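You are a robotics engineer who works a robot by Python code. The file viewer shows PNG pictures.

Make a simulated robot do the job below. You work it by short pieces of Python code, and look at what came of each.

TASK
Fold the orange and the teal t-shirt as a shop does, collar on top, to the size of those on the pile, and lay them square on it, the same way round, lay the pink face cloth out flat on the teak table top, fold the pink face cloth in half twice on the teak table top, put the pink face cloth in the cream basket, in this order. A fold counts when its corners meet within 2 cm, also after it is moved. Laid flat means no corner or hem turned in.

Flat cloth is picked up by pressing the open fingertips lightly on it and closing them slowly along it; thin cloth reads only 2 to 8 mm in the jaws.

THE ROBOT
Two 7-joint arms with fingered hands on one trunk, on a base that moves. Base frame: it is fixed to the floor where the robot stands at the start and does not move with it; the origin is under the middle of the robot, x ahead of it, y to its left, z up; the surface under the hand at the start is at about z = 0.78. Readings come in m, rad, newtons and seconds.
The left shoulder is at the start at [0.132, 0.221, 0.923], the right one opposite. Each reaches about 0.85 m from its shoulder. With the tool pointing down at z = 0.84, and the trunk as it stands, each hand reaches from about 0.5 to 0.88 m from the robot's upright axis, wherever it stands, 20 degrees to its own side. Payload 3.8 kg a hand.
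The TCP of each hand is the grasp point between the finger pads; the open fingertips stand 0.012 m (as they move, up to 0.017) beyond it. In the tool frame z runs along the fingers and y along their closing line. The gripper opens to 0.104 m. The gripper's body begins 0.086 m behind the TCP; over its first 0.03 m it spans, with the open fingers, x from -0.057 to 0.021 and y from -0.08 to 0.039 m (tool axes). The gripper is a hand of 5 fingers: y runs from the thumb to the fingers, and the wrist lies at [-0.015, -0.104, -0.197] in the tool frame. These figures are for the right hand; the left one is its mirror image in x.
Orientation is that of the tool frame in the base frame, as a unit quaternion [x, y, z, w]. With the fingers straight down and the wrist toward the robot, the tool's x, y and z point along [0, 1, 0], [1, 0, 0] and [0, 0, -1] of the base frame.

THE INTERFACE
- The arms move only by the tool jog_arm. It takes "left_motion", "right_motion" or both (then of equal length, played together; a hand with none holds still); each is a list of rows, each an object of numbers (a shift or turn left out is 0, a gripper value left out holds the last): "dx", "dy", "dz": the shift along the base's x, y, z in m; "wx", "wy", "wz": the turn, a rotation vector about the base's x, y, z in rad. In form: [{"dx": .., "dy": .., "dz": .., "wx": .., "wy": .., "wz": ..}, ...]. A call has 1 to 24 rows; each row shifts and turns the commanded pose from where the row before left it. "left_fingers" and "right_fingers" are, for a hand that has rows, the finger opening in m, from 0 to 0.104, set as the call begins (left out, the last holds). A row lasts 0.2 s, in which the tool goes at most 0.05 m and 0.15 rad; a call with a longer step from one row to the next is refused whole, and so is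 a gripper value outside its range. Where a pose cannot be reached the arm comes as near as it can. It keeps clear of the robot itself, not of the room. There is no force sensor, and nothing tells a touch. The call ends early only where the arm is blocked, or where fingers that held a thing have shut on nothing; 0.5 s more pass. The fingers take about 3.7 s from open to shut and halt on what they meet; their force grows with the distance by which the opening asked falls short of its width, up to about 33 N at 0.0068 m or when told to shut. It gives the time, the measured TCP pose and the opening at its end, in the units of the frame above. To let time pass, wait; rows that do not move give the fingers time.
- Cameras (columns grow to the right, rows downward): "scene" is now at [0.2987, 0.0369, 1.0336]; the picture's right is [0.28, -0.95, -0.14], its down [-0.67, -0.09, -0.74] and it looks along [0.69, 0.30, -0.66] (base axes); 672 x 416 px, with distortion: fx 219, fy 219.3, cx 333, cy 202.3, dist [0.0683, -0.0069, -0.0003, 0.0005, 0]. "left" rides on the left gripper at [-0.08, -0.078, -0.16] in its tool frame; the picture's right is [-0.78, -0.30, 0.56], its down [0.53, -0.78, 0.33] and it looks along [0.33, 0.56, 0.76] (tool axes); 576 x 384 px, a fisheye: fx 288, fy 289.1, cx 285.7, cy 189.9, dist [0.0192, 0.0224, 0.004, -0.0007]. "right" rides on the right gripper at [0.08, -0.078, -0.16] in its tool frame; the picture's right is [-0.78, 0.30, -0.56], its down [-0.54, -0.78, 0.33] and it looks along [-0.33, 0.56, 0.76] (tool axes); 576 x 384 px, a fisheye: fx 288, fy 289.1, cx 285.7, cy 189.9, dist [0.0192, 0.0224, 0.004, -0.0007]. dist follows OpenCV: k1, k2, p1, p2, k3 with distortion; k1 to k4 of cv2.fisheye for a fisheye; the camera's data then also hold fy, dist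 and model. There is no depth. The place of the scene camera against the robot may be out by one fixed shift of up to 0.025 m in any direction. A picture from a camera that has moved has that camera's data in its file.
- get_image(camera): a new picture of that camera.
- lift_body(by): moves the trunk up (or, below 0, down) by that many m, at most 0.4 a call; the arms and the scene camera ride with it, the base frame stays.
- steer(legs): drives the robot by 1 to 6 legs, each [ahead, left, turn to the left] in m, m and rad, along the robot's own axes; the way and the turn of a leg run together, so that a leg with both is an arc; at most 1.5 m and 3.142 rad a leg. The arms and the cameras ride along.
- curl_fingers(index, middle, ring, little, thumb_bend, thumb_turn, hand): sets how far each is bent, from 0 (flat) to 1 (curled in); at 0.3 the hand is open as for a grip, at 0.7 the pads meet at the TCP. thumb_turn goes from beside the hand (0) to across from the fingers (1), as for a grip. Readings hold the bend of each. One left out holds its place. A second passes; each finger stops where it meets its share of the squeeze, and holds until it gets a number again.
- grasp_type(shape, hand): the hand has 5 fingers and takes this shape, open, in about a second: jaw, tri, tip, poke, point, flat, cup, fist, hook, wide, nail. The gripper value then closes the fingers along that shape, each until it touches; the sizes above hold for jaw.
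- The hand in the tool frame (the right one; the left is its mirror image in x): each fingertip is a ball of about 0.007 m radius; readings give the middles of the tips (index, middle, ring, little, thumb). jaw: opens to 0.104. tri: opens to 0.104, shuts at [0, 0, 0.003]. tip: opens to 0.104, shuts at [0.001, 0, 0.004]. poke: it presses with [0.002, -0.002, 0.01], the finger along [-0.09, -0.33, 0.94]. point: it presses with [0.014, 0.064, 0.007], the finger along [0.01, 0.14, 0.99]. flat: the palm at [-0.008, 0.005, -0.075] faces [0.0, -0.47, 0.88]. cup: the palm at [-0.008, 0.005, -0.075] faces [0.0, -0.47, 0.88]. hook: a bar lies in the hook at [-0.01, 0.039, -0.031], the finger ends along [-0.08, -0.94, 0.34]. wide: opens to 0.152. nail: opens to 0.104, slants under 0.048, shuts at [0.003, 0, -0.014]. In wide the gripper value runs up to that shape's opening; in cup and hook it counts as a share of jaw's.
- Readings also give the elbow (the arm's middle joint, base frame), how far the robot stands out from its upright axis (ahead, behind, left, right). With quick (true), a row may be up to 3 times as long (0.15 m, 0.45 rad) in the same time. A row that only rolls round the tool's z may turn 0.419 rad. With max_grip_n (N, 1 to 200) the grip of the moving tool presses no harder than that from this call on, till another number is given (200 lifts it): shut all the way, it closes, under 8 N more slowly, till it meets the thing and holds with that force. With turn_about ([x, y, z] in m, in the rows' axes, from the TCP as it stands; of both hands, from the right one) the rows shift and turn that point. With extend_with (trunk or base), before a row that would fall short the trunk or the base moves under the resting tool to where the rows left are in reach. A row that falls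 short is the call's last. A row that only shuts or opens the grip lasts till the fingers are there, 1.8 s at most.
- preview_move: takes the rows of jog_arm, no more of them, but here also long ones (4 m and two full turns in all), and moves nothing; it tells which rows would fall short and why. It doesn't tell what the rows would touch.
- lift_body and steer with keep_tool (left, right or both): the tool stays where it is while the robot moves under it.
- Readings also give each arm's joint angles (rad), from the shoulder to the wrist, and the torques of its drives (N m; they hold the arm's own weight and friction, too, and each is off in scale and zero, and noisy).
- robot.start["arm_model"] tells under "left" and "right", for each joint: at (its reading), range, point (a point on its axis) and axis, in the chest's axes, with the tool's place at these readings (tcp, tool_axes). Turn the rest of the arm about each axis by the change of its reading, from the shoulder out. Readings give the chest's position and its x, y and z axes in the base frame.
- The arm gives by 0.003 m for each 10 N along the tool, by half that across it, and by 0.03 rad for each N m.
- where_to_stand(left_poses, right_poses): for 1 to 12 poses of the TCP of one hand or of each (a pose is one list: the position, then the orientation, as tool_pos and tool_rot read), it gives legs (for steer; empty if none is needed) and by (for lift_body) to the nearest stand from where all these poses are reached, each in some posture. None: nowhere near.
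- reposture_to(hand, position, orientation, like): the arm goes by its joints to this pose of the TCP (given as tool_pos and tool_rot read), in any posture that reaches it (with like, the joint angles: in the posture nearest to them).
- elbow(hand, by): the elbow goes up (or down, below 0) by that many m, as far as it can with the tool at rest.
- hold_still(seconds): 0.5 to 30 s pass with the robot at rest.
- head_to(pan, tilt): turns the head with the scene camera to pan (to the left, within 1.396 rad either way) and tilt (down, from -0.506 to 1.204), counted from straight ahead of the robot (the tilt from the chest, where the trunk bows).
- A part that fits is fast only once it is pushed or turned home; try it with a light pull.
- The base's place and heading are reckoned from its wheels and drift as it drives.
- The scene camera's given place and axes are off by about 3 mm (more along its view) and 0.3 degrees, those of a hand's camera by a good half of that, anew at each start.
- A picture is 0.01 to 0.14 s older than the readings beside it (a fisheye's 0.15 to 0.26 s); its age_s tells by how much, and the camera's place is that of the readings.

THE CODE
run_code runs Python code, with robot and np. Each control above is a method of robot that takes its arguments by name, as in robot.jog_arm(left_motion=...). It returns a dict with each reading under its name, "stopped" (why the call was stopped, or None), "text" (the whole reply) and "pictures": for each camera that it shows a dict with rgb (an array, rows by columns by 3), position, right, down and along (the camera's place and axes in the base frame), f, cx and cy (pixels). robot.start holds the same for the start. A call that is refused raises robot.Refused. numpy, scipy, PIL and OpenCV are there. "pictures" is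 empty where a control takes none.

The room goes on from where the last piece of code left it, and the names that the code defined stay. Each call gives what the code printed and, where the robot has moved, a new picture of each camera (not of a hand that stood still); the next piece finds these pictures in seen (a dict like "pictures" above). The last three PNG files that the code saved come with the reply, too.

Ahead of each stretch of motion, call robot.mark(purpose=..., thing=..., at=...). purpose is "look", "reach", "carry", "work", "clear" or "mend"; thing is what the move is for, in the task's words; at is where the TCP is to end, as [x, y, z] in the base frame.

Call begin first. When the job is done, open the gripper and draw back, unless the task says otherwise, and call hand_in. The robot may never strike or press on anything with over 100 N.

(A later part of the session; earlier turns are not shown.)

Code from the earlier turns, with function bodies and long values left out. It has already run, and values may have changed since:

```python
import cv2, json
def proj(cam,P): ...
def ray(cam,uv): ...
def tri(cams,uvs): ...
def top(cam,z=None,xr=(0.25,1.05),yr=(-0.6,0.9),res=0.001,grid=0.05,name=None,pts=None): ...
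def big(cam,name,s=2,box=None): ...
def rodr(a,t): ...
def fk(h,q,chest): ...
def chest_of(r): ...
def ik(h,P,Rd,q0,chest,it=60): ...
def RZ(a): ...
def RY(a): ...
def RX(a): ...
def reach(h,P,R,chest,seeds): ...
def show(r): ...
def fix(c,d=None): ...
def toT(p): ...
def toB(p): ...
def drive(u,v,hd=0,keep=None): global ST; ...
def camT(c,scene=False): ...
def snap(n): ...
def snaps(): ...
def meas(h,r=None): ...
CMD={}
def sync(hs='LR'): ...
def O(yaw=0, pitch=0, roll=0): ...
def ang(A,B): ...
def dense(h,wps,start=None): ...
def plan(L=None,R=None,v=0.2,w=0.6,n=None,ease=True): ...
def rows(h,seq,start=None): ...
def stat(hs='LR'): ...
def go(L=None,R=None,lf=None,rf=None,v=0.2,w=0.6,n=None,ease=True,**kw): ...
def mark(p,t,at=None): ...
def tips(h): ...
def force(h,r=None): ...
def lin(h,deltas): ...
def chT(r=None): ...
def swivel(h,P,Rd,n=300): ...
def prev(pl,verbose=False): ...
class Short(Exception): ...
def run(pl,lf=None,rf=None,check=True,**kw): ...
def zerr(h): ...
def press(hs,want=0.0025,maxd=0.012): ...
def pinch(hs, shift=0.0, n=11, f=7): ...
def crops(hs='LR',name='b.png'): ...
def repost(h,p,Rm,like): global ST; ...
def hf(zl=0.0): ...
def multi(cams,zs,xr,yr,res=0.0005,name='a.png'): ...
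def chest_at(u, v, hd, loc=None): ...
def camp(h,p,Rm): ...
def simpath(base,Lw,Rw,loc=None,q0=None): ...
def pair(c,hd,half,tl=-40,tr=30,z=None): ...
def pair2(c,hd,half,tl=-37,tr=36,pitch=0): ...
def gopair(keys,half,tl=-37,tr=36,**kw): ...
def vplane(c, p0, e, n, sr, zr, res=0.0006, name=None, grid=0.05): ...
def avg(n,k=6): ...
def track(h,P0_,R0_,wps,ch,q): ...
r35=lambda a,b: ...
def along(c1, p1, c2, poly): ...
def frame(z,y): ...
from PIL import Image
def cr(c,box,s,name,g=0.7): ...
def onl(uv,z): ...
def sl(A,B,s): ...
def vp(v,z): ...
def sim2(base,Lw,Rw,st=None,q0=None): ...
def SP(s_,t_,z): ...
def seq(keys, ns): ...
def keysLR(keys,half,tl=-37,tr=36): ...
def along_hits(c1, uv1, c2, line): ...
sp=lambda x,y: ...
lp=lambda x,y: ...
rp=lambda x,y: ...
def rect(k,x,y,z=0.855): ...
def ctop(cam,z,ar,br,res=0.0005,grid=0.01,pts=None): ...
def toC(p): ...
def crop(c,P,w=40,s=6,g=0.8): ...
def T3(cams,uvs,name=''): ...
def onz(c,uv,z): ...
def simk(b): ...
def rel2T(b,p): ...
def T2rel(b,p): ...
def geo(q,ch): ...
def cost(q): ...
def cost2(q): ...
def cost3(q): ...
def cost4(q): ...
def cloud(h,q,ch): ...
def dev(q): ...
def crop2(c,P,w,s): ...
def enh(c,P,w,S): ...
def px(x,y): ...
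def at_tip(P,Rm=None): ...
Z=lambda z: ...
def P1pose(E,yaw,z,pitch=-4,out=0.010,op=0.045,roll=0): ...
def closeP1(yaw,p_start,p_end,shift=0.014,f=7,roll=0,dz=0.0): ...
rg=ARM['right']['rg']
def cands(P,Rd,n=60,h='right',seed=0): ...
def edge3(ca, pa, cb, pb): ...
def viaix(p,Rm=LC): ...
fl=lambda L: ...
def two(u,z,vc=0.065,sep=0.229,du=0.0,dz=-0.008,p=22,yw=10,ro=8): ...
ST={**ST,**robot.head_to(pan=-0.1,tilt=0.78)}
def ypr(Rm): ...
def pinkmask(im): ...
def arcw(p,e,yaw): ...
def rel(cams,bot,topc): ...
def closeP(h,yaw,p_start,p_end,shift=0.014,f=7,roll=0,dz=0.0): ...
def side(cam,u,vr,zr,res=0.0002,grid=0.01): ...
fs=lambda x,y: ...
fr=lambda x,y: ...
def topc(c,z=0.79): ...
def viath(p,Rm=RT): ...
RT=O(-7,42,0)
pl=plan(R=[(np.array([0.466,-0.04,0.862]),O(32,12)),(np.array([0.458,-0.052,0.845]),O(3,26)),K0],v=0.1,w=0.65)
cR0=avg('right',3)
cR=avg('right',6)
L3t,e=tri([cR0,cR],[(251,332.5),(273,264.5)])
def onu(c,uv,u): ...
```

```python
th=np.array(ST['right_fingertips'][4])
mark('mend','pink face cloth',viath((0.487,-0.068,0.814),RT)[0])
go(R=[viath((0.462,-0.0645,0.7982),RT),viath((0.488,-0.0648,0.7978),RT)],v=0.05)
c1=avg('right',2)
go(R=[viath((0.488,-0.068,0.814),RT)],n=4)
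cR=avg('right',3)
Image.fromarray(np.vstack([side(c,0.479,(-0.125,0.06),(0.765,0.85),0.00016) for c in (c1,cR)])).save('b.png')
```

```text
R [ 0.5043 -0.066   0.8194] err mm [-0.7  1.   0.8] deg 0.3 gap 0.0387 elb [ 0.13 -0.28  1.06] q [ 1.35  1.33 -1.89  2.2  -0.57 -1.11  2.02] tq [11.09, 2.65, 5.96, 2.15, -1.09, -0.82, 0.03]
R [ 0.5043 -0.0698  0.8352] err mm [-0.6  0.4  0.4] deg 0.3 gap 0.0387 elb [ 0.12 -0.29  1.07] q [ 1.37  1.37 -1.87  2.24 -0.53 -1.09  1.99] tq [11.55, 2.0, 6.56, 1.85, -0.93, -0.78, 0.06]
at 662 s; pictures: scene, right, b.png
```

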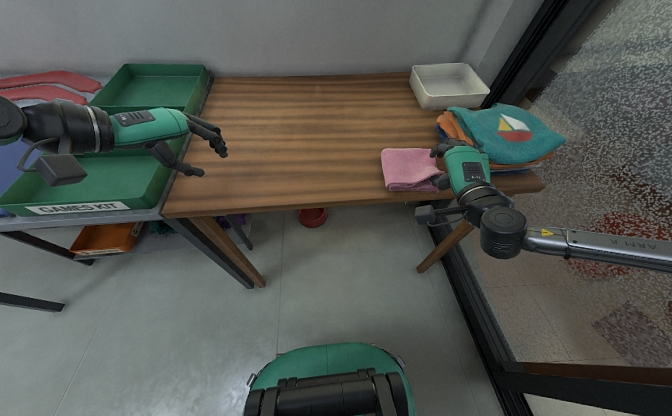

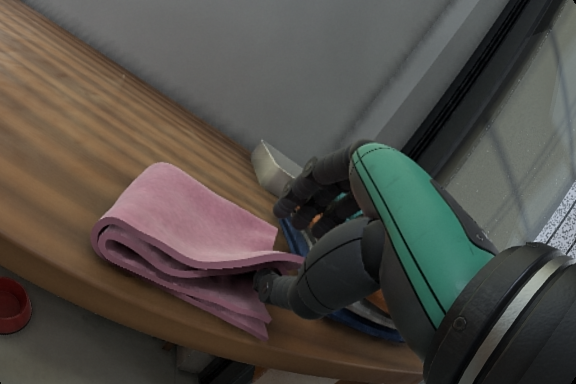

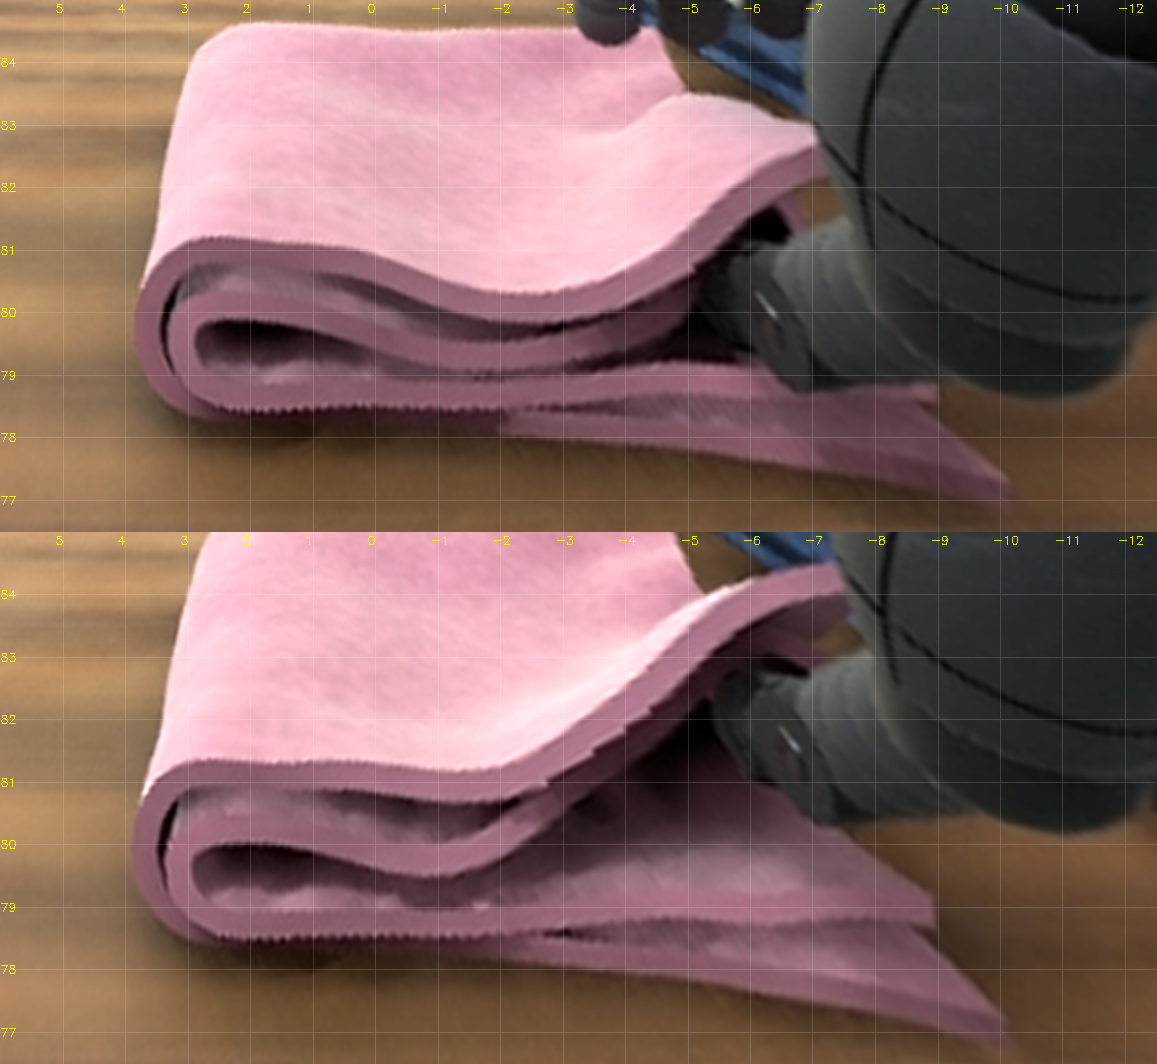

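```python
mark('clear','pink face cloth',viath((0.44,-0.07,0.80),RT)[0])
go(R=[viath((0.487,-0.082,0.810),RT),viath((0.482,-0.096,0.804),RT),viath((0.465,-0.100,0.802),RT),viath((0.440,-0.092,0.800),RT)],v=0.05)
robot.hold_still(seconds=0.7)
cR=avg('right',4);cs=avg('scene',8)
Image.fromarray(side(cR,0.478,(-0.125,0.06),(0.765,0.84),0.00014)).save('b.png')
Image.fromarray(np.hstack([crop(cs,np.array([0.478,-0.08,0.795]),18,20),crop(cR,np.array([0.478,-0.075,0.795]),36,10)])).save('a.png')
```

```text
R [ 0.4561 -0.0932  0.8211] err mm [-0.9  1.   0.3] deg 0.2 gap 0.0387 elb [ 0.08 -0.3   1.08] q [ 1.28  1.52 -1.9   2.31 -0.7  -1.08  2.08] tq [7.4, 3.15, 5.16, 2.36, -1.01, -0.91, 0.05]
at 665 s; pictures: scene, right, b.png, a.png
```

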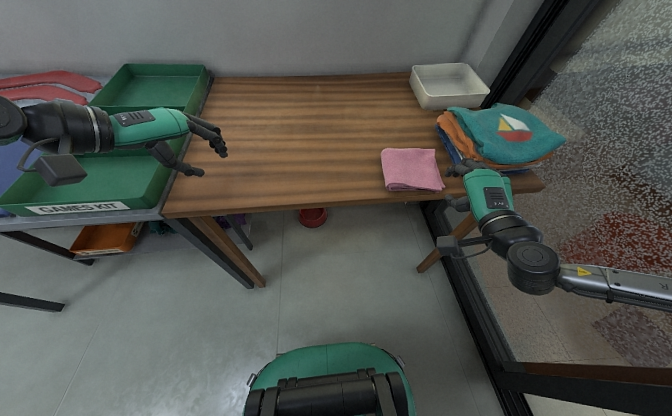

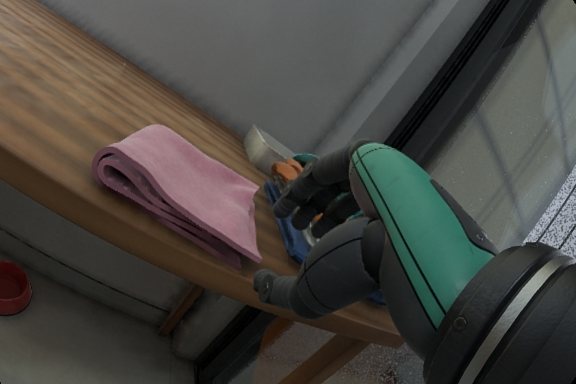

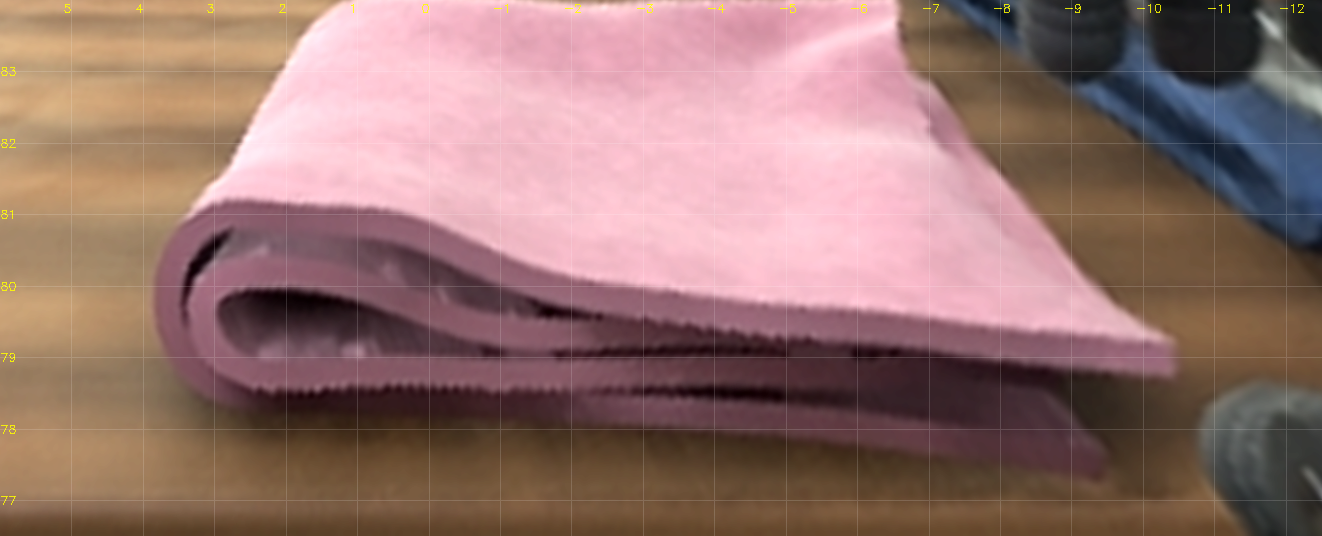

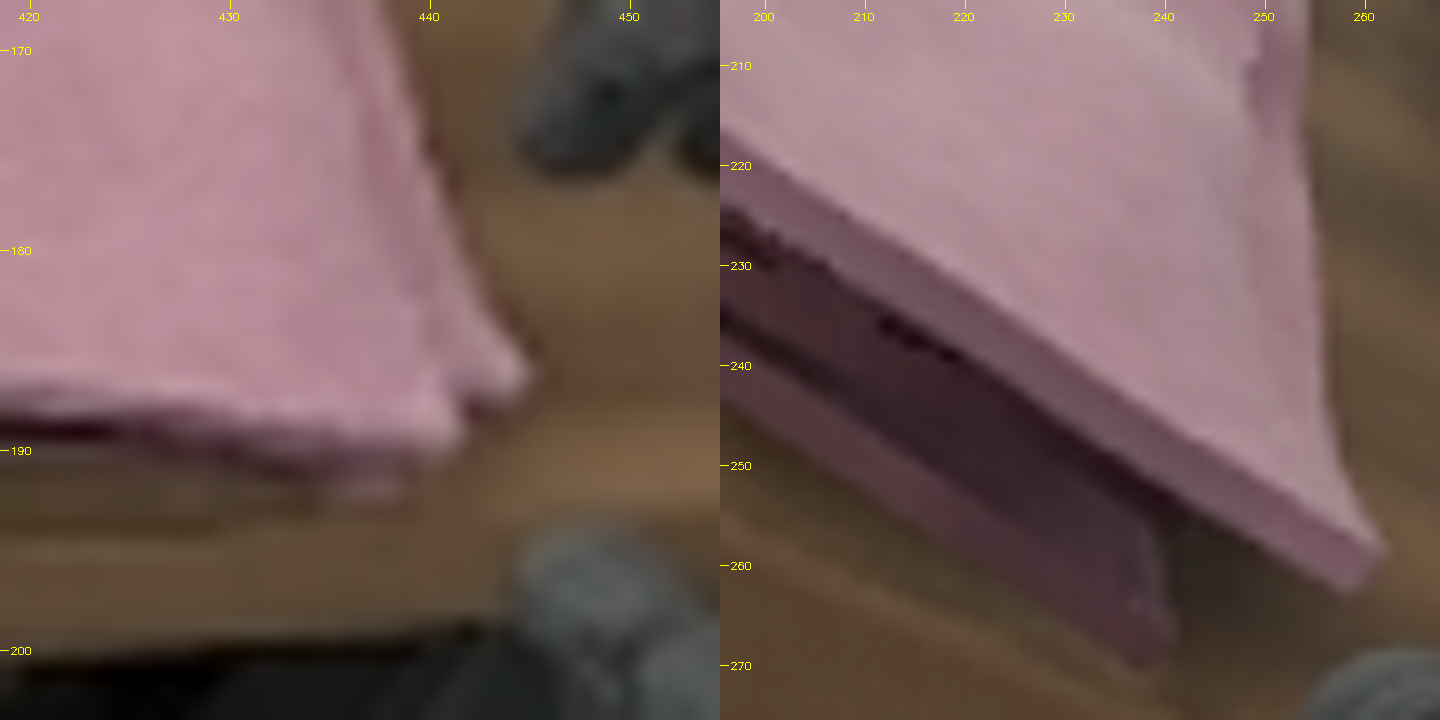

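```python
L1,e1=tri([cs,cR],[(438.7,191.3),(241.3,266.5)]);L4,e4=tri([cs,cR],[(441.8,188.5),(262,258)])
print('L1',L1.round(4),e1,'L4',L4.round(4),e4)
for z in (0.790,0.794,0.798):
    p=onz(cs,(445.2,186.1),z);print('L3 at z',z,p.round(4),proj(cR,p).round(1))
print('L1 scene only',onz(cs,(438.7,191.3),0.7845).round(4),'right only',onz(cR,(241.3,266.5),0.7845).round(4))
print('L4 scene only',onz(cs,(441.8,188.5),0.799).round(4),'right only',onz(cR,(262,258),0.799).round(4))
Image.fromarray(np.hstack([top(cs,0.792,(0.44,0.64),(-0.13,0.07),0.0003,0.01),top(cR,0.792,(0.44,0.64),(-0.13,0.07),0.0003,0.01)])).save('a.png')
```

```text
L1 [ 0.4775 -0.0923  0.7775] [0.0018, 0.0018] L4 [ 0.4721 -0.0944  0.795 ] [0.0053, 0.0053]
L3 at z 0.79 [ 0.4827 -0.1029  0.79  ] [258.  256.3]
L3 at z 0.794 [ 0.4797 -0.0999  0.794 ] [258.6 253.6]
L3 at z 0.798 [ 0.4767 -0.097   0.798 ] [259.2 250.8]
L1 scene only [ 0.4722 -0.0852  0.7845] right only [ 0.4671 -0.0882  0.7845]
L4 scene only [ 0.4694 -0.0855  0.799 ] right only [ 0.4664 -0.0967  0.799 ]
at 665 s; pictures: a.png
```

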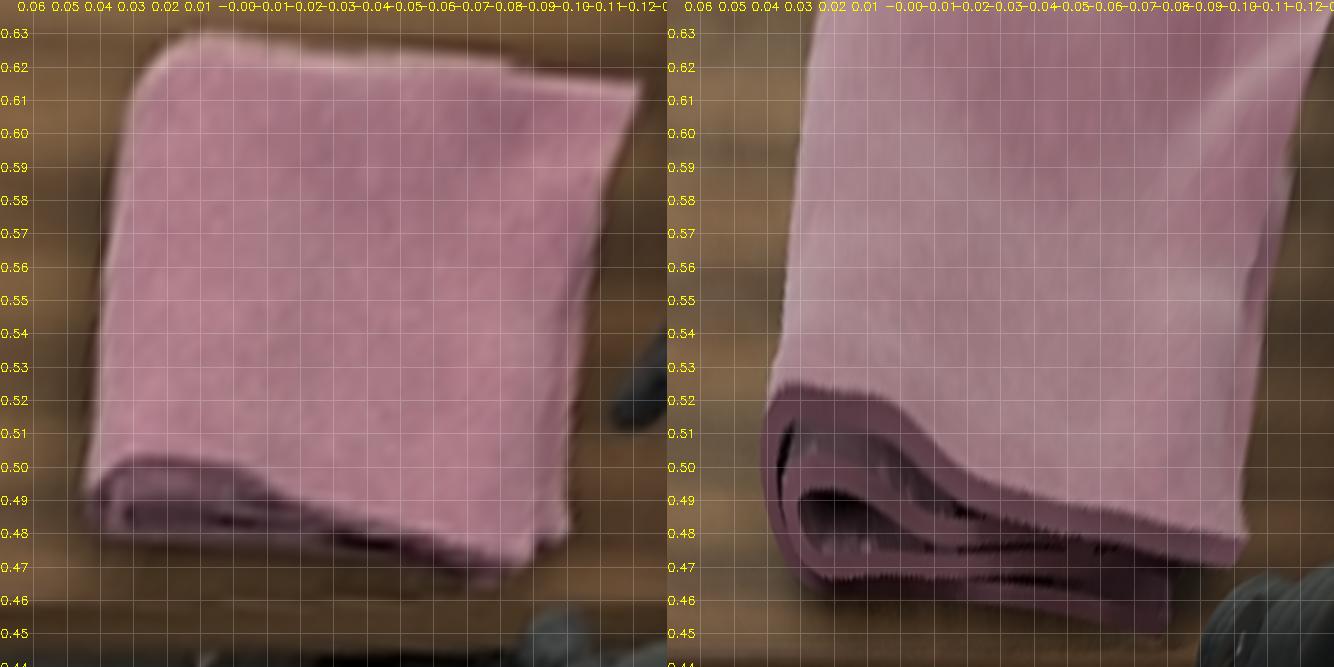

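```python
cR=avg('right',12);cs=avg('scene',20)
def enh2(c,x0,y0,w,h,s,lo=None,hi=None):
    im=c['rgb'][y0:y0+h,x0:x0+w].astype(float);g=im[...,0]*0.5+im[...,2]*0.5
    lo=np.percentile(g,2) if lo is None else lo;hi=np.percentile(g,99) if hi is None else hi
    g=np.clip((g-lo)/(hi-lo),0,1)*255
    o=cv2.resize(g.astype(np.uint8),None,fx=s,fy=s,interpolation=cv2.INTER_LANCZOS4);o=cv2.applyColorMap(o,cv2.COLORMAP_TURBO)[...,::-1].copy()
    for k in range((x0//5+1)*5,x0+w,5): X=int((k-x0+0.5)*s);cv2.line(o,(X,0),(X,8),(255,255,255),1);cv2.putText(o,str(k),(X-12,20),0,0.35,(255,255,255),1)
    for k in range((y0//5+1)*5,y0+h,5): Y=int((k-y0+0.5)*s);cv2.line(o,(0,Y),(8,Y),(255,255,255),1);cv2.putText(o,str(k),(10,Y+4),0,0.35,(255,255,255),1)
    return o
Image.fromarray(np.hstack([enh2(cR,225,225,45,48,15),enh2(cs,428,174,22,24,30)])).save('a.png')
print(tri([cs,cR],[(445.2,186.1),(262,258)]))
for z in (0.797,0.799,0.801,0.803):
    p=onz(cs,(441.8,188.5),z);print(z,p.round(4),proj(cR,p).round(1))
```

```text
(array([ 0.48282372, -0.10504649,  0.78980419]), [0.0017, 0.0017])
0.797 [ 0.4709 -0.0869  0.797 ] [248.8 251. ]
0.799 [ 0.4694 -0.0855  0.799 ] [249.1 249.5]
0.801 [ 0.468  -0.0841  0.801 ] [249.4 247.9]
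0.803 [ 0.4665 -0.0826  0.803 ] [249.6 246.3]
at 665 s; pictures: a.png
```

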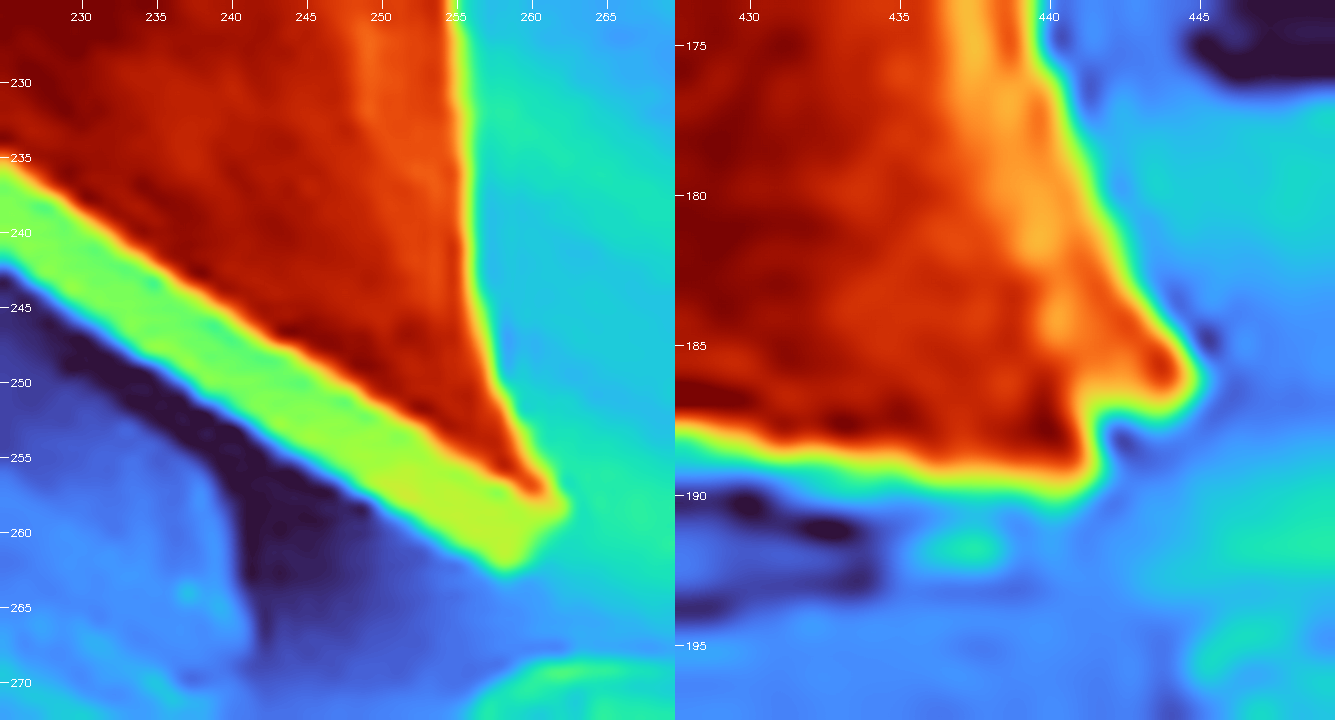

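```python
print('L4',tri([cs,cR],[(441.6,188.5),(255,253.5)]))
q0=np.array(ST['right_joint angles'],float)
for base in [(0.22,0.21,0),(0.22,0.21,-15),(0.24,0.26,-15),(0.22,0.18,-25)]:
  for yw in (-90,-75,-60):
    print(base,yw)
    sim2(base,None,[(np.array([0.70,-0.05,0.93]),O(-7,35)),(np.array([0.80,-0.15,0.95]),O(yw*0.6,35)),(np.array([0.86,-0.22,0.835]),O(yw,45))][0:3]) if False else None
    ch_=chest_at(*base);q=q0.copy();p0,R0_=fk('right',q,ch_)[:2]
    o=track('R',p0,R0_,[(np.array([0.76,-0.08,0.94]),O(yw*0.4,35)),(np.array([0.86,-0.26,0.92]),O(yw,35)),(np.array([0.86,-0.22,0.835]),O(yw,45))],ch_,q)
    for e,q,pt in o[1:]:
        m=np.minimum(q-rg[:,0],rg[:,1]-q);print('   e%.3f m%.2f(j%d)'%(e,m.min(),m.argmin()+1),'elb',pt[3].round(2),'wr',pt[5].round(2),q.round(2))
```

```text
L4 (array([ 0.47138837, -0.08987838,  0.79648175]), [0.0026, 0.0026])
(0.22, 0.21, 0) -90
   e0.000 m0.11(j6) elb [ 0.53 -0.16  1.06] wr [ 0.84 -0.06  1.02] [ 1.57  0.62 -1.51  1.    0.27 -1.89  1.81]
   e0.000 m0.14(j6) elb [ 0.55 -0.09  1.01] wr [ 0.84 -0.01  0.9 ] [ 1.41  0.38 -1.61  0.72  0.17 -1.86  1.98]
(0.22, 0.21, 0) -75
   e0.000 m0.24(j6) elb [ 0.5  -0.21  1.07] wr [ 0.79 -0.07  1.02] [ 1.57  0.83 -1.54  1.34  0.25 -1.76  1.78]
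   e0.000 m0.20(j6) elb [ 0.52 -0.16  1.02] wr [ 0.79 -0.02  0.9 ] [ 1.42  0.63 -1.66  1.17  0.1  -1.81  1.99]
(0.22, 0.21, 0) -60
   e0.000 m0.45(j6) elb [ 0.46 -0.24  1.08] wr [ 0.75 -0.1   1.02] [ 1.57  1.01 -1.58  1.57  0.22 -1.56  1.74]
   e0.000 m0.36(j6) elb [ 0.49 -0.21  1.03] wr [ 0.74 -0.04  0.9 ] [ 1.42  0.83 -1.7   1.44 -0.01 -1.65  1.99]
(0.22, 0.21, -15) -90
   e0.006 m0.20(j4) elb [ 0.51 -0.05  1.07] wr [ 0.84 -0.06  1.02] [ 1.6  -0.07 -1.48  0.23  0.19 -1.56  1.71]
   e0.027 m0.20(j4) elb [ 0.5  -0.02  1.02] wr [ 0.81 -0.01  0.91] [ 1.42 -0.14 -1.57  0.24  0.05 -1.6   1.91]
(0.22, 0.21, -15) -75
   e0.000 m0.39(j6) elb [ 0.48 -0.16  1.06] wr [ 0.79 -0.07  1.02] [ 1.58  0.33 -1.52  0.93  0.19 -1.62  1.7 ]
   e0.000 m0.41(j6) elb [ 0.49 -0.09  1.01] wr [ 0.79 -0.02  0.9 ] [ 1.42  0.11 -1.65  0.67  0.03 -1.6   1.91]
(0.22, 0.21, -15) -60
   e0.000 m0.55(j6) elb [ 0.44 -0.21  1.06] wr [ 0.75 -0.1   1.02] [ 1.58  0.55 -1.56  1.25  0.19 -1.46  1.66]
   e0.000 m0.50(j6) elb [ 0.46 -0.17  1.02] wr [ 0.74 -0.04  0.9 ] [ 1.43  0.38 -1.69  1.11 -0.05 -1.51  1.91]
(0.24, 0.26, -15) -90
   e0.000 m0.40(j6) elb [ 0.52 -0.06  1.06] wr [ 0.84 -0.06  1.02] [ 1.59  0.15 -1.51  0.5   0.22 -1.61  1.71]
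   e0.014 m0.30(j4) elb [ 0.52 -0.01  1.01] wr [ 0.83 -0.01  0.91] [ 1.42 -0.01 -1.63  0.33  0.1  -1.59  1.91]
(0.24, 0.26, -15) -75
   e0.000 m0.43(j6) elb [ 0.48 -0.14  1.06] wr [ 0.79 -0.07  1.02] [ 1.58  0.47 -1.54  1.04  0.21 -1.58  1.7 ]
   e0.000 m0.41(j6) elb [ 0.49 -0.09  1.02] wr [ 0.79 -0.02  0.9 ] [ 1.43  0.29 -1.67  0.86  0.04 -1.6   1.92]
(0.24, 0.26, -15) -60
   e0.000 m0.62(j6) elb [ 0.43 -0.19  1.07] wr [ 0.75 -0.1   1.02] [ 1.59  0.68 -1.58  1.31  0.2  -1.39  1.66]
   e0.000 m0.54(j6) elb [ 0.45 -0.15  1.02] wr [ 0.74 -0.04  0.9 ] [ 1.44  0.53 -1.7   1.2  -0.05 -1.46  1.93]
(0.22, 0.18, -25) -90
   e0.037 m0.12(j2) elb [ 0.47 -0.07  1.06] wr [ 0.8  -0.06  1.03] [ 1.52 -0.28 -1.    0.3  -0.35 -1.56  1.65]
   e0.059 m0.07(j2) elb [ 0.46 -0.04  1.02] wr [ 0.78 -0.01  0.92] [ 1.41 -0.33 -1.57  0.26 -0.01 -1.59  1.9 ]
(0.22, 0.18, -25) -75
   e0.000 m0.25(j2) elb [ 0.47 -0.1   1.06] wr [ 0.79 -0.07  1.02] [ 1.58 -0.16 -1.49  0.45  0.14 -1.45  1.65]
   e0.018 m0.13(j2) elb [ 0.46 -0.06  1.01] wr [ 0.77 -0.02  0.91] [ 1.38 -0.27 -1.57  0.34 -0.1  -1.44  1.87]
(0.22, 0.18, -25) -60
   e0.000 m0.58(j2) elb [ 0.43 -0.19  1.06] wr [ 0.75 -0.1   1.02] [ 1.57  0.18 -1.53  0.99  0.15 -1.4   1.62]
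   e0.000 m0.40(j2) elb [ 0.44 -0.14  1.01] wr [ 0.74 -0.04  0.9 ] [ 1.41  0.   -1.69  0.79 -0.07 -1.41  1.88]
at 665 s; pictures: none, as the robot has not moved
```

```python
RP=O(10,45,0);yv=RP[:,1]
mark('reach','pink face cloth',[0.479,-0.058,0.765])
pl=plan(R=[(np.array([0.460,-0.075,0.812]),O(2,43)),(np.array([0.465,-0.059,0.80]),RP)],n=10)
print(prev({'R':pl['R']+[(np.array([0.479,-0.058,0.763]),RP),(np.array([0.434,-0.058,0.763]),RP)]},True))
run(pl,rf=0.09)
ft=np.array(ST['right_fingertips']);print(ft,ST['right_finger_gap'])
fm=(ft[0]+ft[1])/2
def viaf(p,Rm=RP): return (np.array(p)-Rm@fm,Rm)
F0=np.array([0.515,-0.052,0.7995])
print(viaf(F0)[0].round(4),(ft@RP.T+viaf(F0)[0]).round(4))
cR=avg('right',3)
Image.fromarray(np.hstack([top(cR,0.779,(0.42,0.62),(-0.13,0.07),0.0003,0.01),top(avg('scene',3),0.779,(0.42,0.62),(-0.13,0.07),0.0003,0.01)])).save('a.png')
```

```text
every row is in reach
True
R [ 0.4644 -0.0587  0.8006] err mm [-0.6  0.3  0.6] deg 0.1 gap 0.0902 elb [ 0.08 -0.3   1.07] q [ 1.24  1.48 -1.91  2.18 -1.06 -0.84  2.32] tq [8.43, 3.06, 5.32, 2.14, -0.74, -1.22, 0.05]
[[ 0.0056  0.0524  0.0046]
 [-0.0114  0.0526  0.0031]
 [-0.0285  0.0523 -0.0003]
 [-0.0428  0.0525 -0.016 ]
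 [-0.0003 -0.0529  0.0026]] 0.0902
[ 0.4753 -0.0561  0.7651] [[ 0.514  -0.0435  0.7989]
 [ 0.516  -0.0605  0.8001]
 [ 0.5164 -0.0777  0.8023]
 [ 0.5081 -0.0937  0.8135]
 [ 0.4403 -0.0625  0.7259]]
at 668 s; pictures: scene, right, a.png
```

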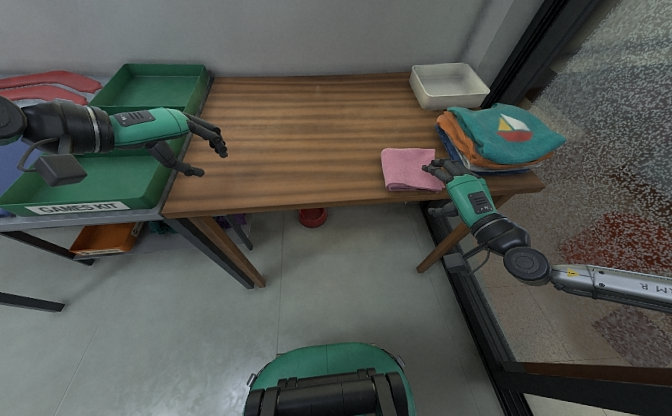

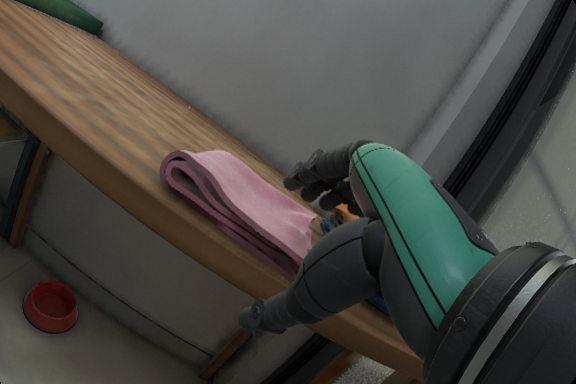

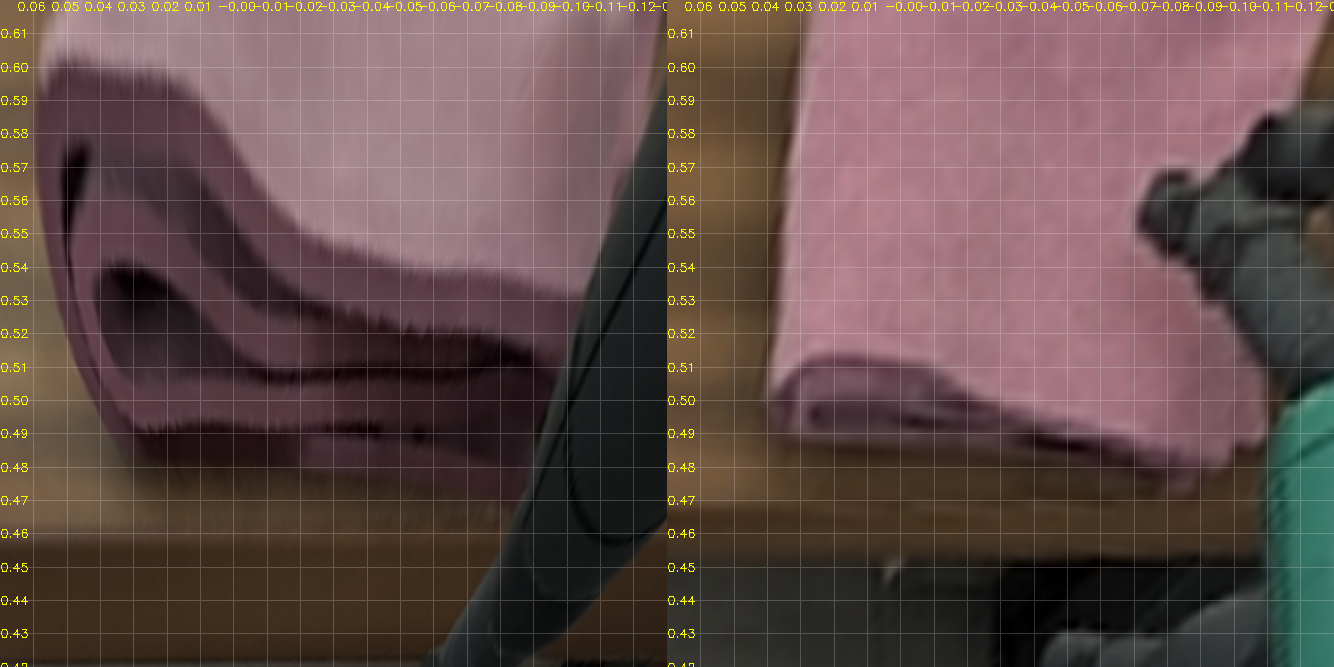

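```python
go(R=[viaf(F0+Z(0.012)),viaf(F0+Z(0.0005))],n=5)
print(tips('R').round(4))
c1=avg('right',2)
if zerr('R')<0.0007: go(R=[viaf(F0-Z(0.0007))],n=2)
zf=(CMD['R'][0]+RP@fm)[2]
mark('work','pink face cloth',viaf([0.470,-0.052,zf])[0])
go(R=[viaf([0.470,-0.052,zf])],v=0.04)
print(tips('R').round(4))
cR=avg('right',3);cs=avg('scene',6)
Image.fromarray(np.hstack([enh(c1,np.array([0.50,-0.04,0.79]),110,720),enh(cR,np.array([0.455,-0.04,0.79]),110,720)])).save('a.png')
Image.fromarray(crop(cs,np.array([0.48,-0.03,0.79]),45,10)).save('b.png')
```

```text
R [ 0.4742 -0.0552  0.7664] err mm [-1.   0.9  0.8] deg 0.2 gap 0.0904 elb [ 0.11 -0.29  1.06] q [ 1.24  1.36 -1.98  2.05 -1.1  -0.9   2.38] tq [8.69, 2.6, 5.33, 1.52, -0.61, -0.82, 0.09]
[[ 0.5129 -0.0427  0.8003]
 [ 0.516  -0.059   0.8005]
 [ 0.5153 -0.0769  0.8037]
 [ 0.5069 -0.0929  0.8149]
 [ 0.4393 -0.0616  0.7271]]
R [ 0.429  -0.0551  0.7663] err mm [-1.2  0.9  0.7] deg 0.2 gap 0.0886 elb [ 0.09 -0.29  1.07] q [ 1.18  1.45 -2.01  2.15 -1.18 -0.97  2.38] tq [6.45, 3.88, 4.05, 2.04, -0.58, -0.82, 0.13]
[[ 0.4665 -0.0435  0.8007]
 [ 0.4696 -0.0597  0.8003]
 [ 0.47   -0.0769  0.8036]
 [ 0.4616 -0.0929  0.8148]
 [ 0.3942 -0.0615  0.7269]]
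origin 171 83 scale 3.272727272727273
origin 171 83 scale 3.272727272727273
at 671 s; pictures: scene, right, a.png, b.png
```

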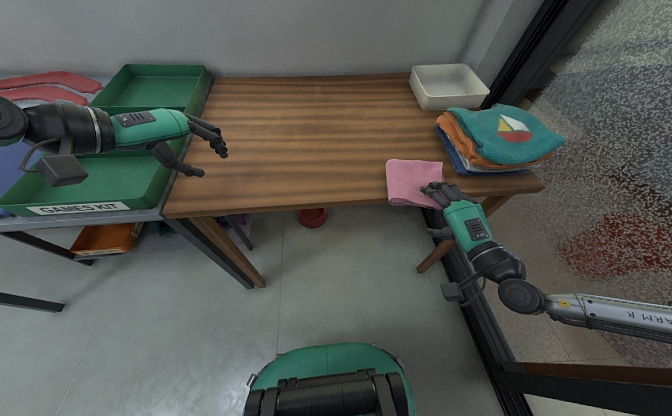

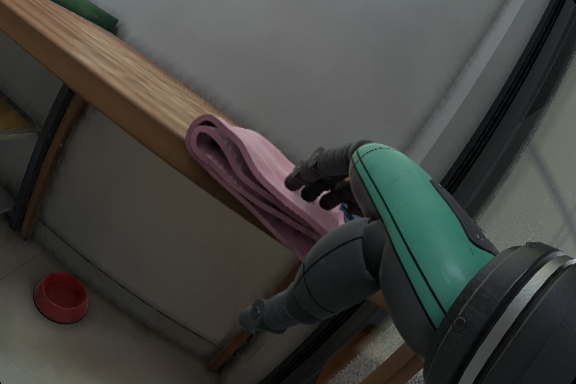

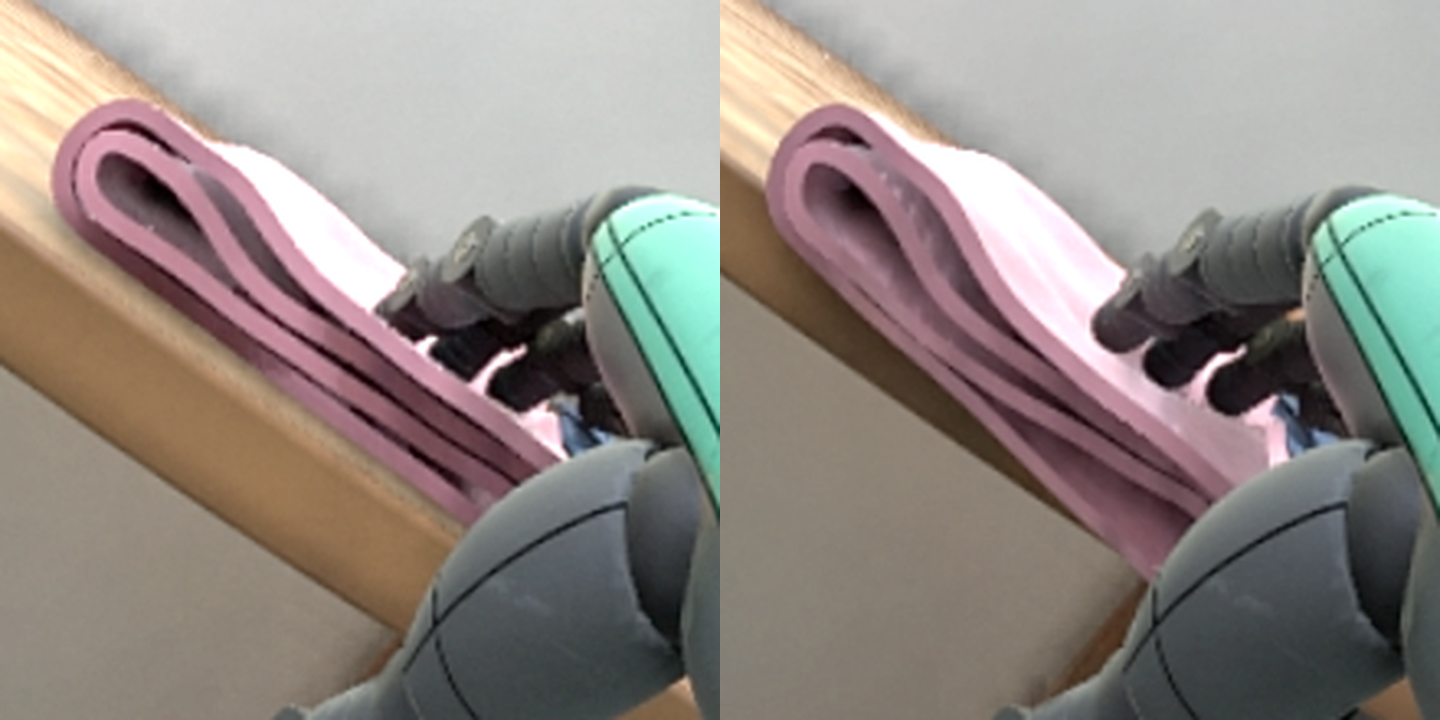

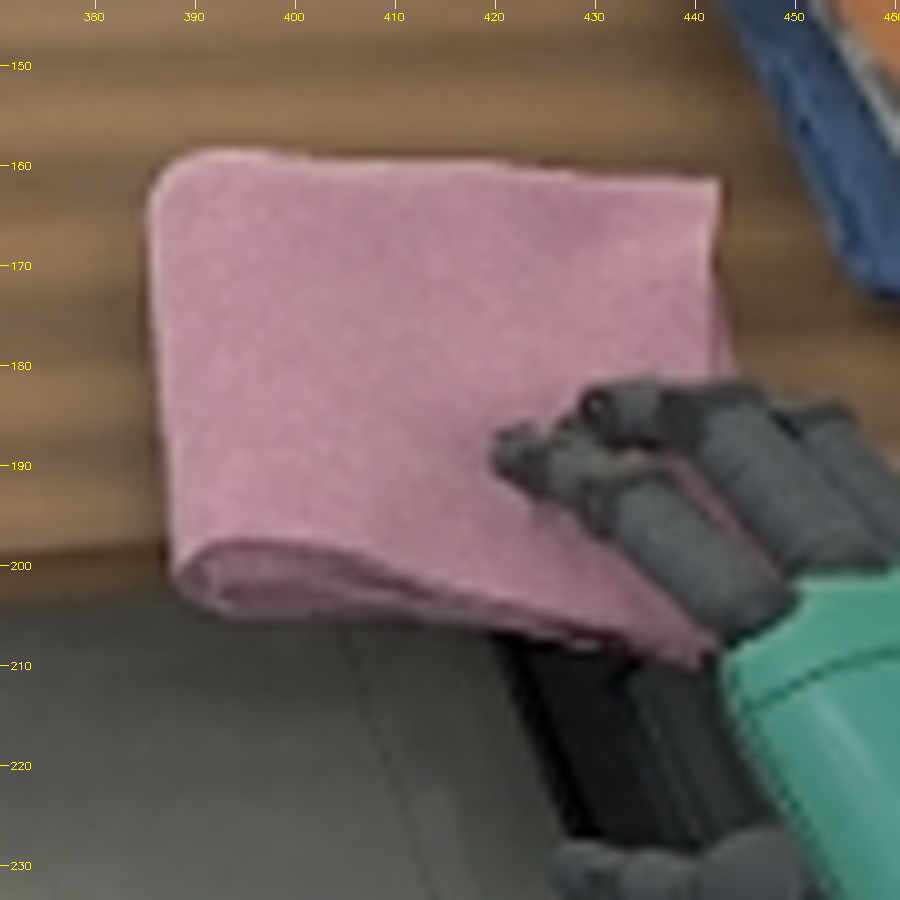

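```python
th=np.array(ST['right_fingertips'][4])
A1=viath((0.400,-0.060,0.737),RP);A2=viath((0.4425,-0.054,0.741),RP)
mark('reach','pink face cloth',[0.464,-0.051,0.806])
go(R=[A1,A2],v=0.07)
print(tips('R').round(4))
c1=avg('right',2)
p0=CMD['R'][0].copy()
ks=[(p0+np.array([-0.018,-0.003,0.0268])*min(1,k/12),RP) for k in range(1,15)]
ks+=[(ks[-1][0]+np.array([0.001*k,0,0.0003*k]),RP) for k in range(1,5)];ks+=[ks[-1]]*3
run({'R':ks},rf=0,max_grip_n=7,check=False)
print(ST['right_fingertips'],tips('R').round(4))
cR=avg('right',3);cs=avg('scene',6)
Image.fromarray(np.hstack([enh(c1,np.array([0.455,-0.04,0.79]),110,720),enh(cR,np.array([0.455,-0.04,0.79]),110,720)])).save('a.png')
Image.fromarray(crop(cs,np.array([0.48,-0.03,0.79]),45,10)).save('b.png')
```

```text
R [ 0.4765 -0.0462  0.7809] err mm [-1.   1.3  0.7] deg 0.2 gap 0.0909 elb [ 0.11 -0.29  1.06] q [ 1.22  1.38 -1.92  2.1  -1.05 -0.88  2.32] tq [9.37, 3.04, 5.76, 2.15, -0.69, -1.21, 0.04]
[[ 0.5141 -0.0327  0.8153]
 [ 0.5171 -0.0508  0.8148]
 [ 0.5175 -0.068   0.8182]
 [ 0.5091 -0.0839  0.8294]
 [ 0.4416 -0.0526  0.7416]]
R [ 0.4629 -0.0502  0.8077] err mm [-0.6  0.3 -0.5] deg 0.3 gap 0.0 elb [ 0.08 -0.3   1.08] q [ 1.24  1.48 -1.9   2.21 -1.03 -0.85  2.28] tq [8.57, 3.31, 5.77, 2.15, -0.6, -0.97, 0.0]
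[[0.0065, 0.0035, 0.0044], [-0.0107, 0.0032, 0.0058], [-0.027, -0.0003, 0.0011], [-0.0418, 0.0023, -0.0122], [-0.0013, -0.0189, 0.0047]] [[ 0.4673 -0.0428  0.8071]
 [ 0.471  -0.0597  0.8059]
 [ 0.4681 -0.0767  0.8067]
 [ 0.4631 -0.0926  0.818 ]
 [ 0.4533 -0.0532  0.791 ]]
origin 172 130 scale 3.272727272727273
origin 141 148 scale 3.272727272727273
at 677 s; pictures: scene, right, a.png, b.png
```

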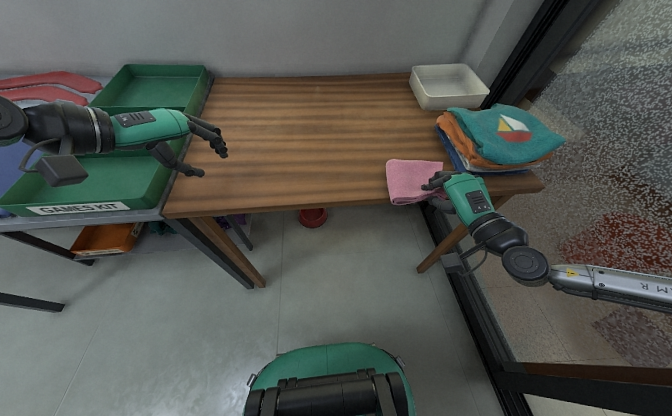

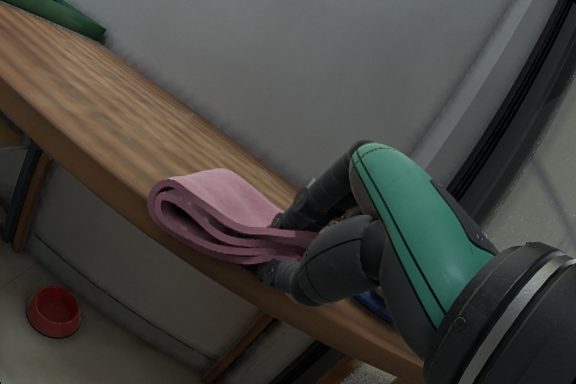

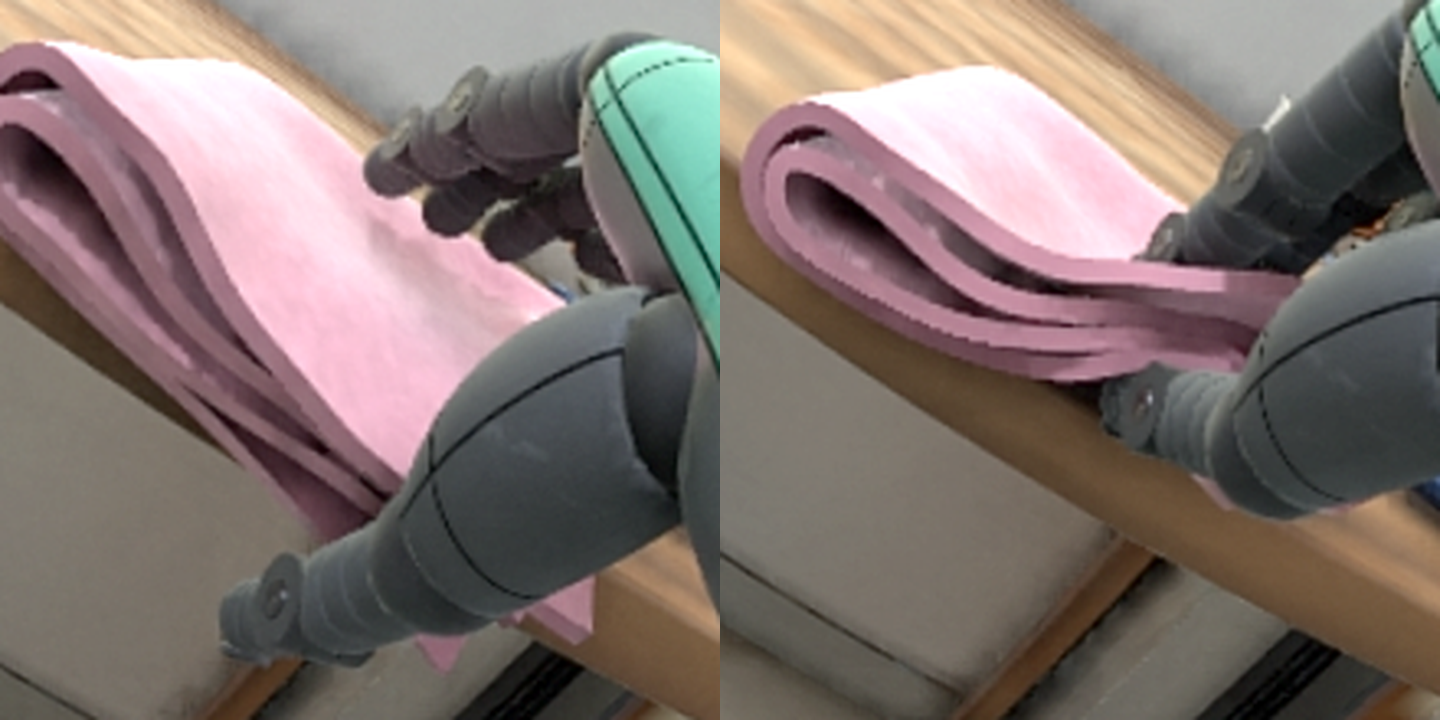

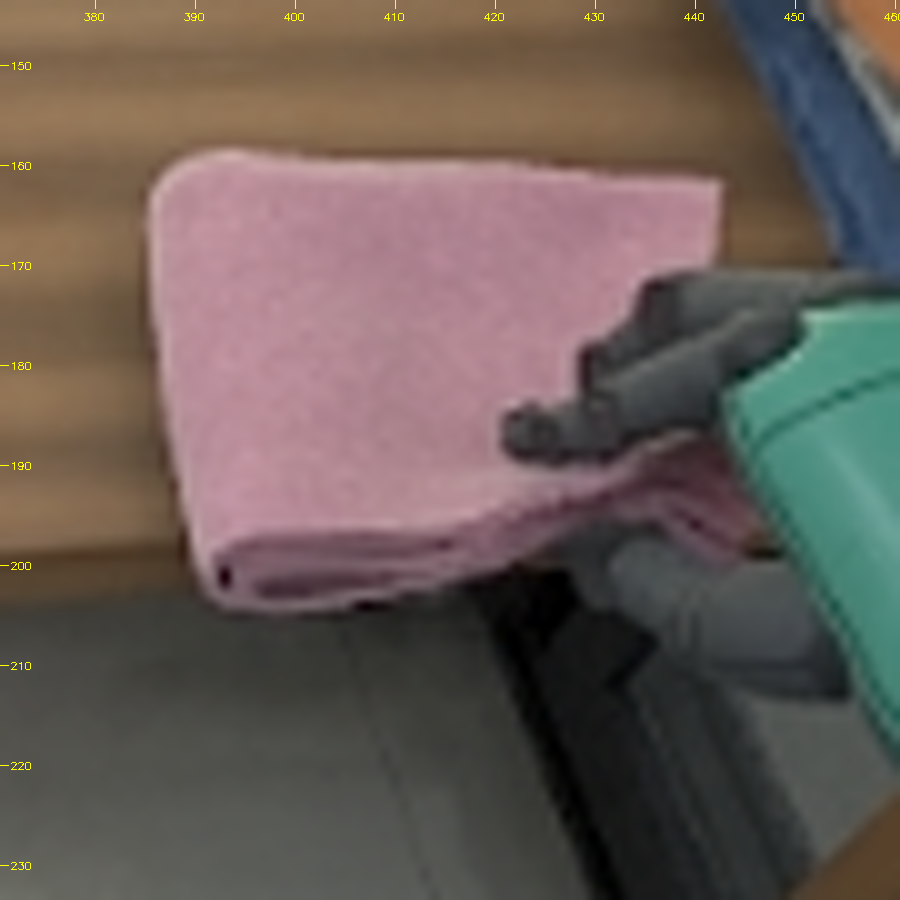

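```python
mark('carry','pink face cloth',[0.88,-0.225,0.835])
pl=plan(R=[(np.array([0.472,-0.049,0.845]),O(9,36)),(np.array([0.505,-0.047,0.885]),O(6,24)),(np.array([0.55,-0.045,0.92]),O(0,13)),(np.array([0.57,-0.045,0.955]),O(-8,8))],v=0.08,w=0.45)
run(pl)
print(ST['right_fingertips'])
s1=avg('scene',2);r1=avg('right',2)
assert ST['right_fingertips'][4][1]<-0.014
drive(0.222,0.21,0);sync()
ST={**ST,**robot.head_to(pan=-0.45,tilt=0.62)}
cs=avg('scene',6);cR=avg('right',3);cl=avg('left',3)
print(ST['right_fingertips']);stat()
Image.fromarray(cv2.resize(cs['rgb'],None,fx=2,fy=2,interpolation=cv2.INTER_CUBIC)).save('s.png')
Image.fromarray(top(cs,0.83,(0.74,1.06),(-0.42,-0.10),0.0005,0.02)).save('a.png')
```

```text
R [ 0.57   -0.0439  0.9548] err mm [-0.   1.1 -0.2] deg 0.2 gap 0.0 elb [ 0.19 -0.26  1.12] q [ 1.82  1.13 -1.57  1.94  0.95 -1.18  1.07] tq [17.45, -0.85, 8.39, -0.05, -0.86, 0.53, 0.07]
[[0.0053, 0.0019, 0.0042], [-0.0104, 0.0028, 0.0047], [-0.027, -0.0003, 0.0011], [-0.0418, 0.0023, -0.0122], [-0.0022, -0.02, 0.0041]]
base [0.221 0.208 0.   ] 0.31 None
[[0.0053, 0.0019, 0.0042], [-0.0104, 0.0028, 0.0047], [-0.027, -0.0003, 0.0011], [-0.0418, 0.0023, -0.0122], [-0.0022, -0.02, 0.0041]]
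L [0.7485 0.4141 0.8902] err mm [ 1.5  0.  -0.7] deg 0.2 gap 0.0407 elb [0.38 0.71 1.12] q [ 2.01  1.32 -2.04  1.95  2.05 -0.44 -0.6 ] tq [9.92, -2.25, 7.82, -0.07, 0.21, 0.76, 0.0]
R [ 0.811  -0.0495  0.9546] err mm [ 1.1 -0.3 -0.9] deg 0.2 gap 0.0 elb [ 0.43 -0.26  1.12] q [ 1.82  1.13 -1.57  1.94  0.95 -1.18  1.08] tq [17.38, -0.86, 8.23, 0.06, -0.75, 0.57, 0.0]
at 685 s; pictures: scene, right, left, s.png, a.png
```

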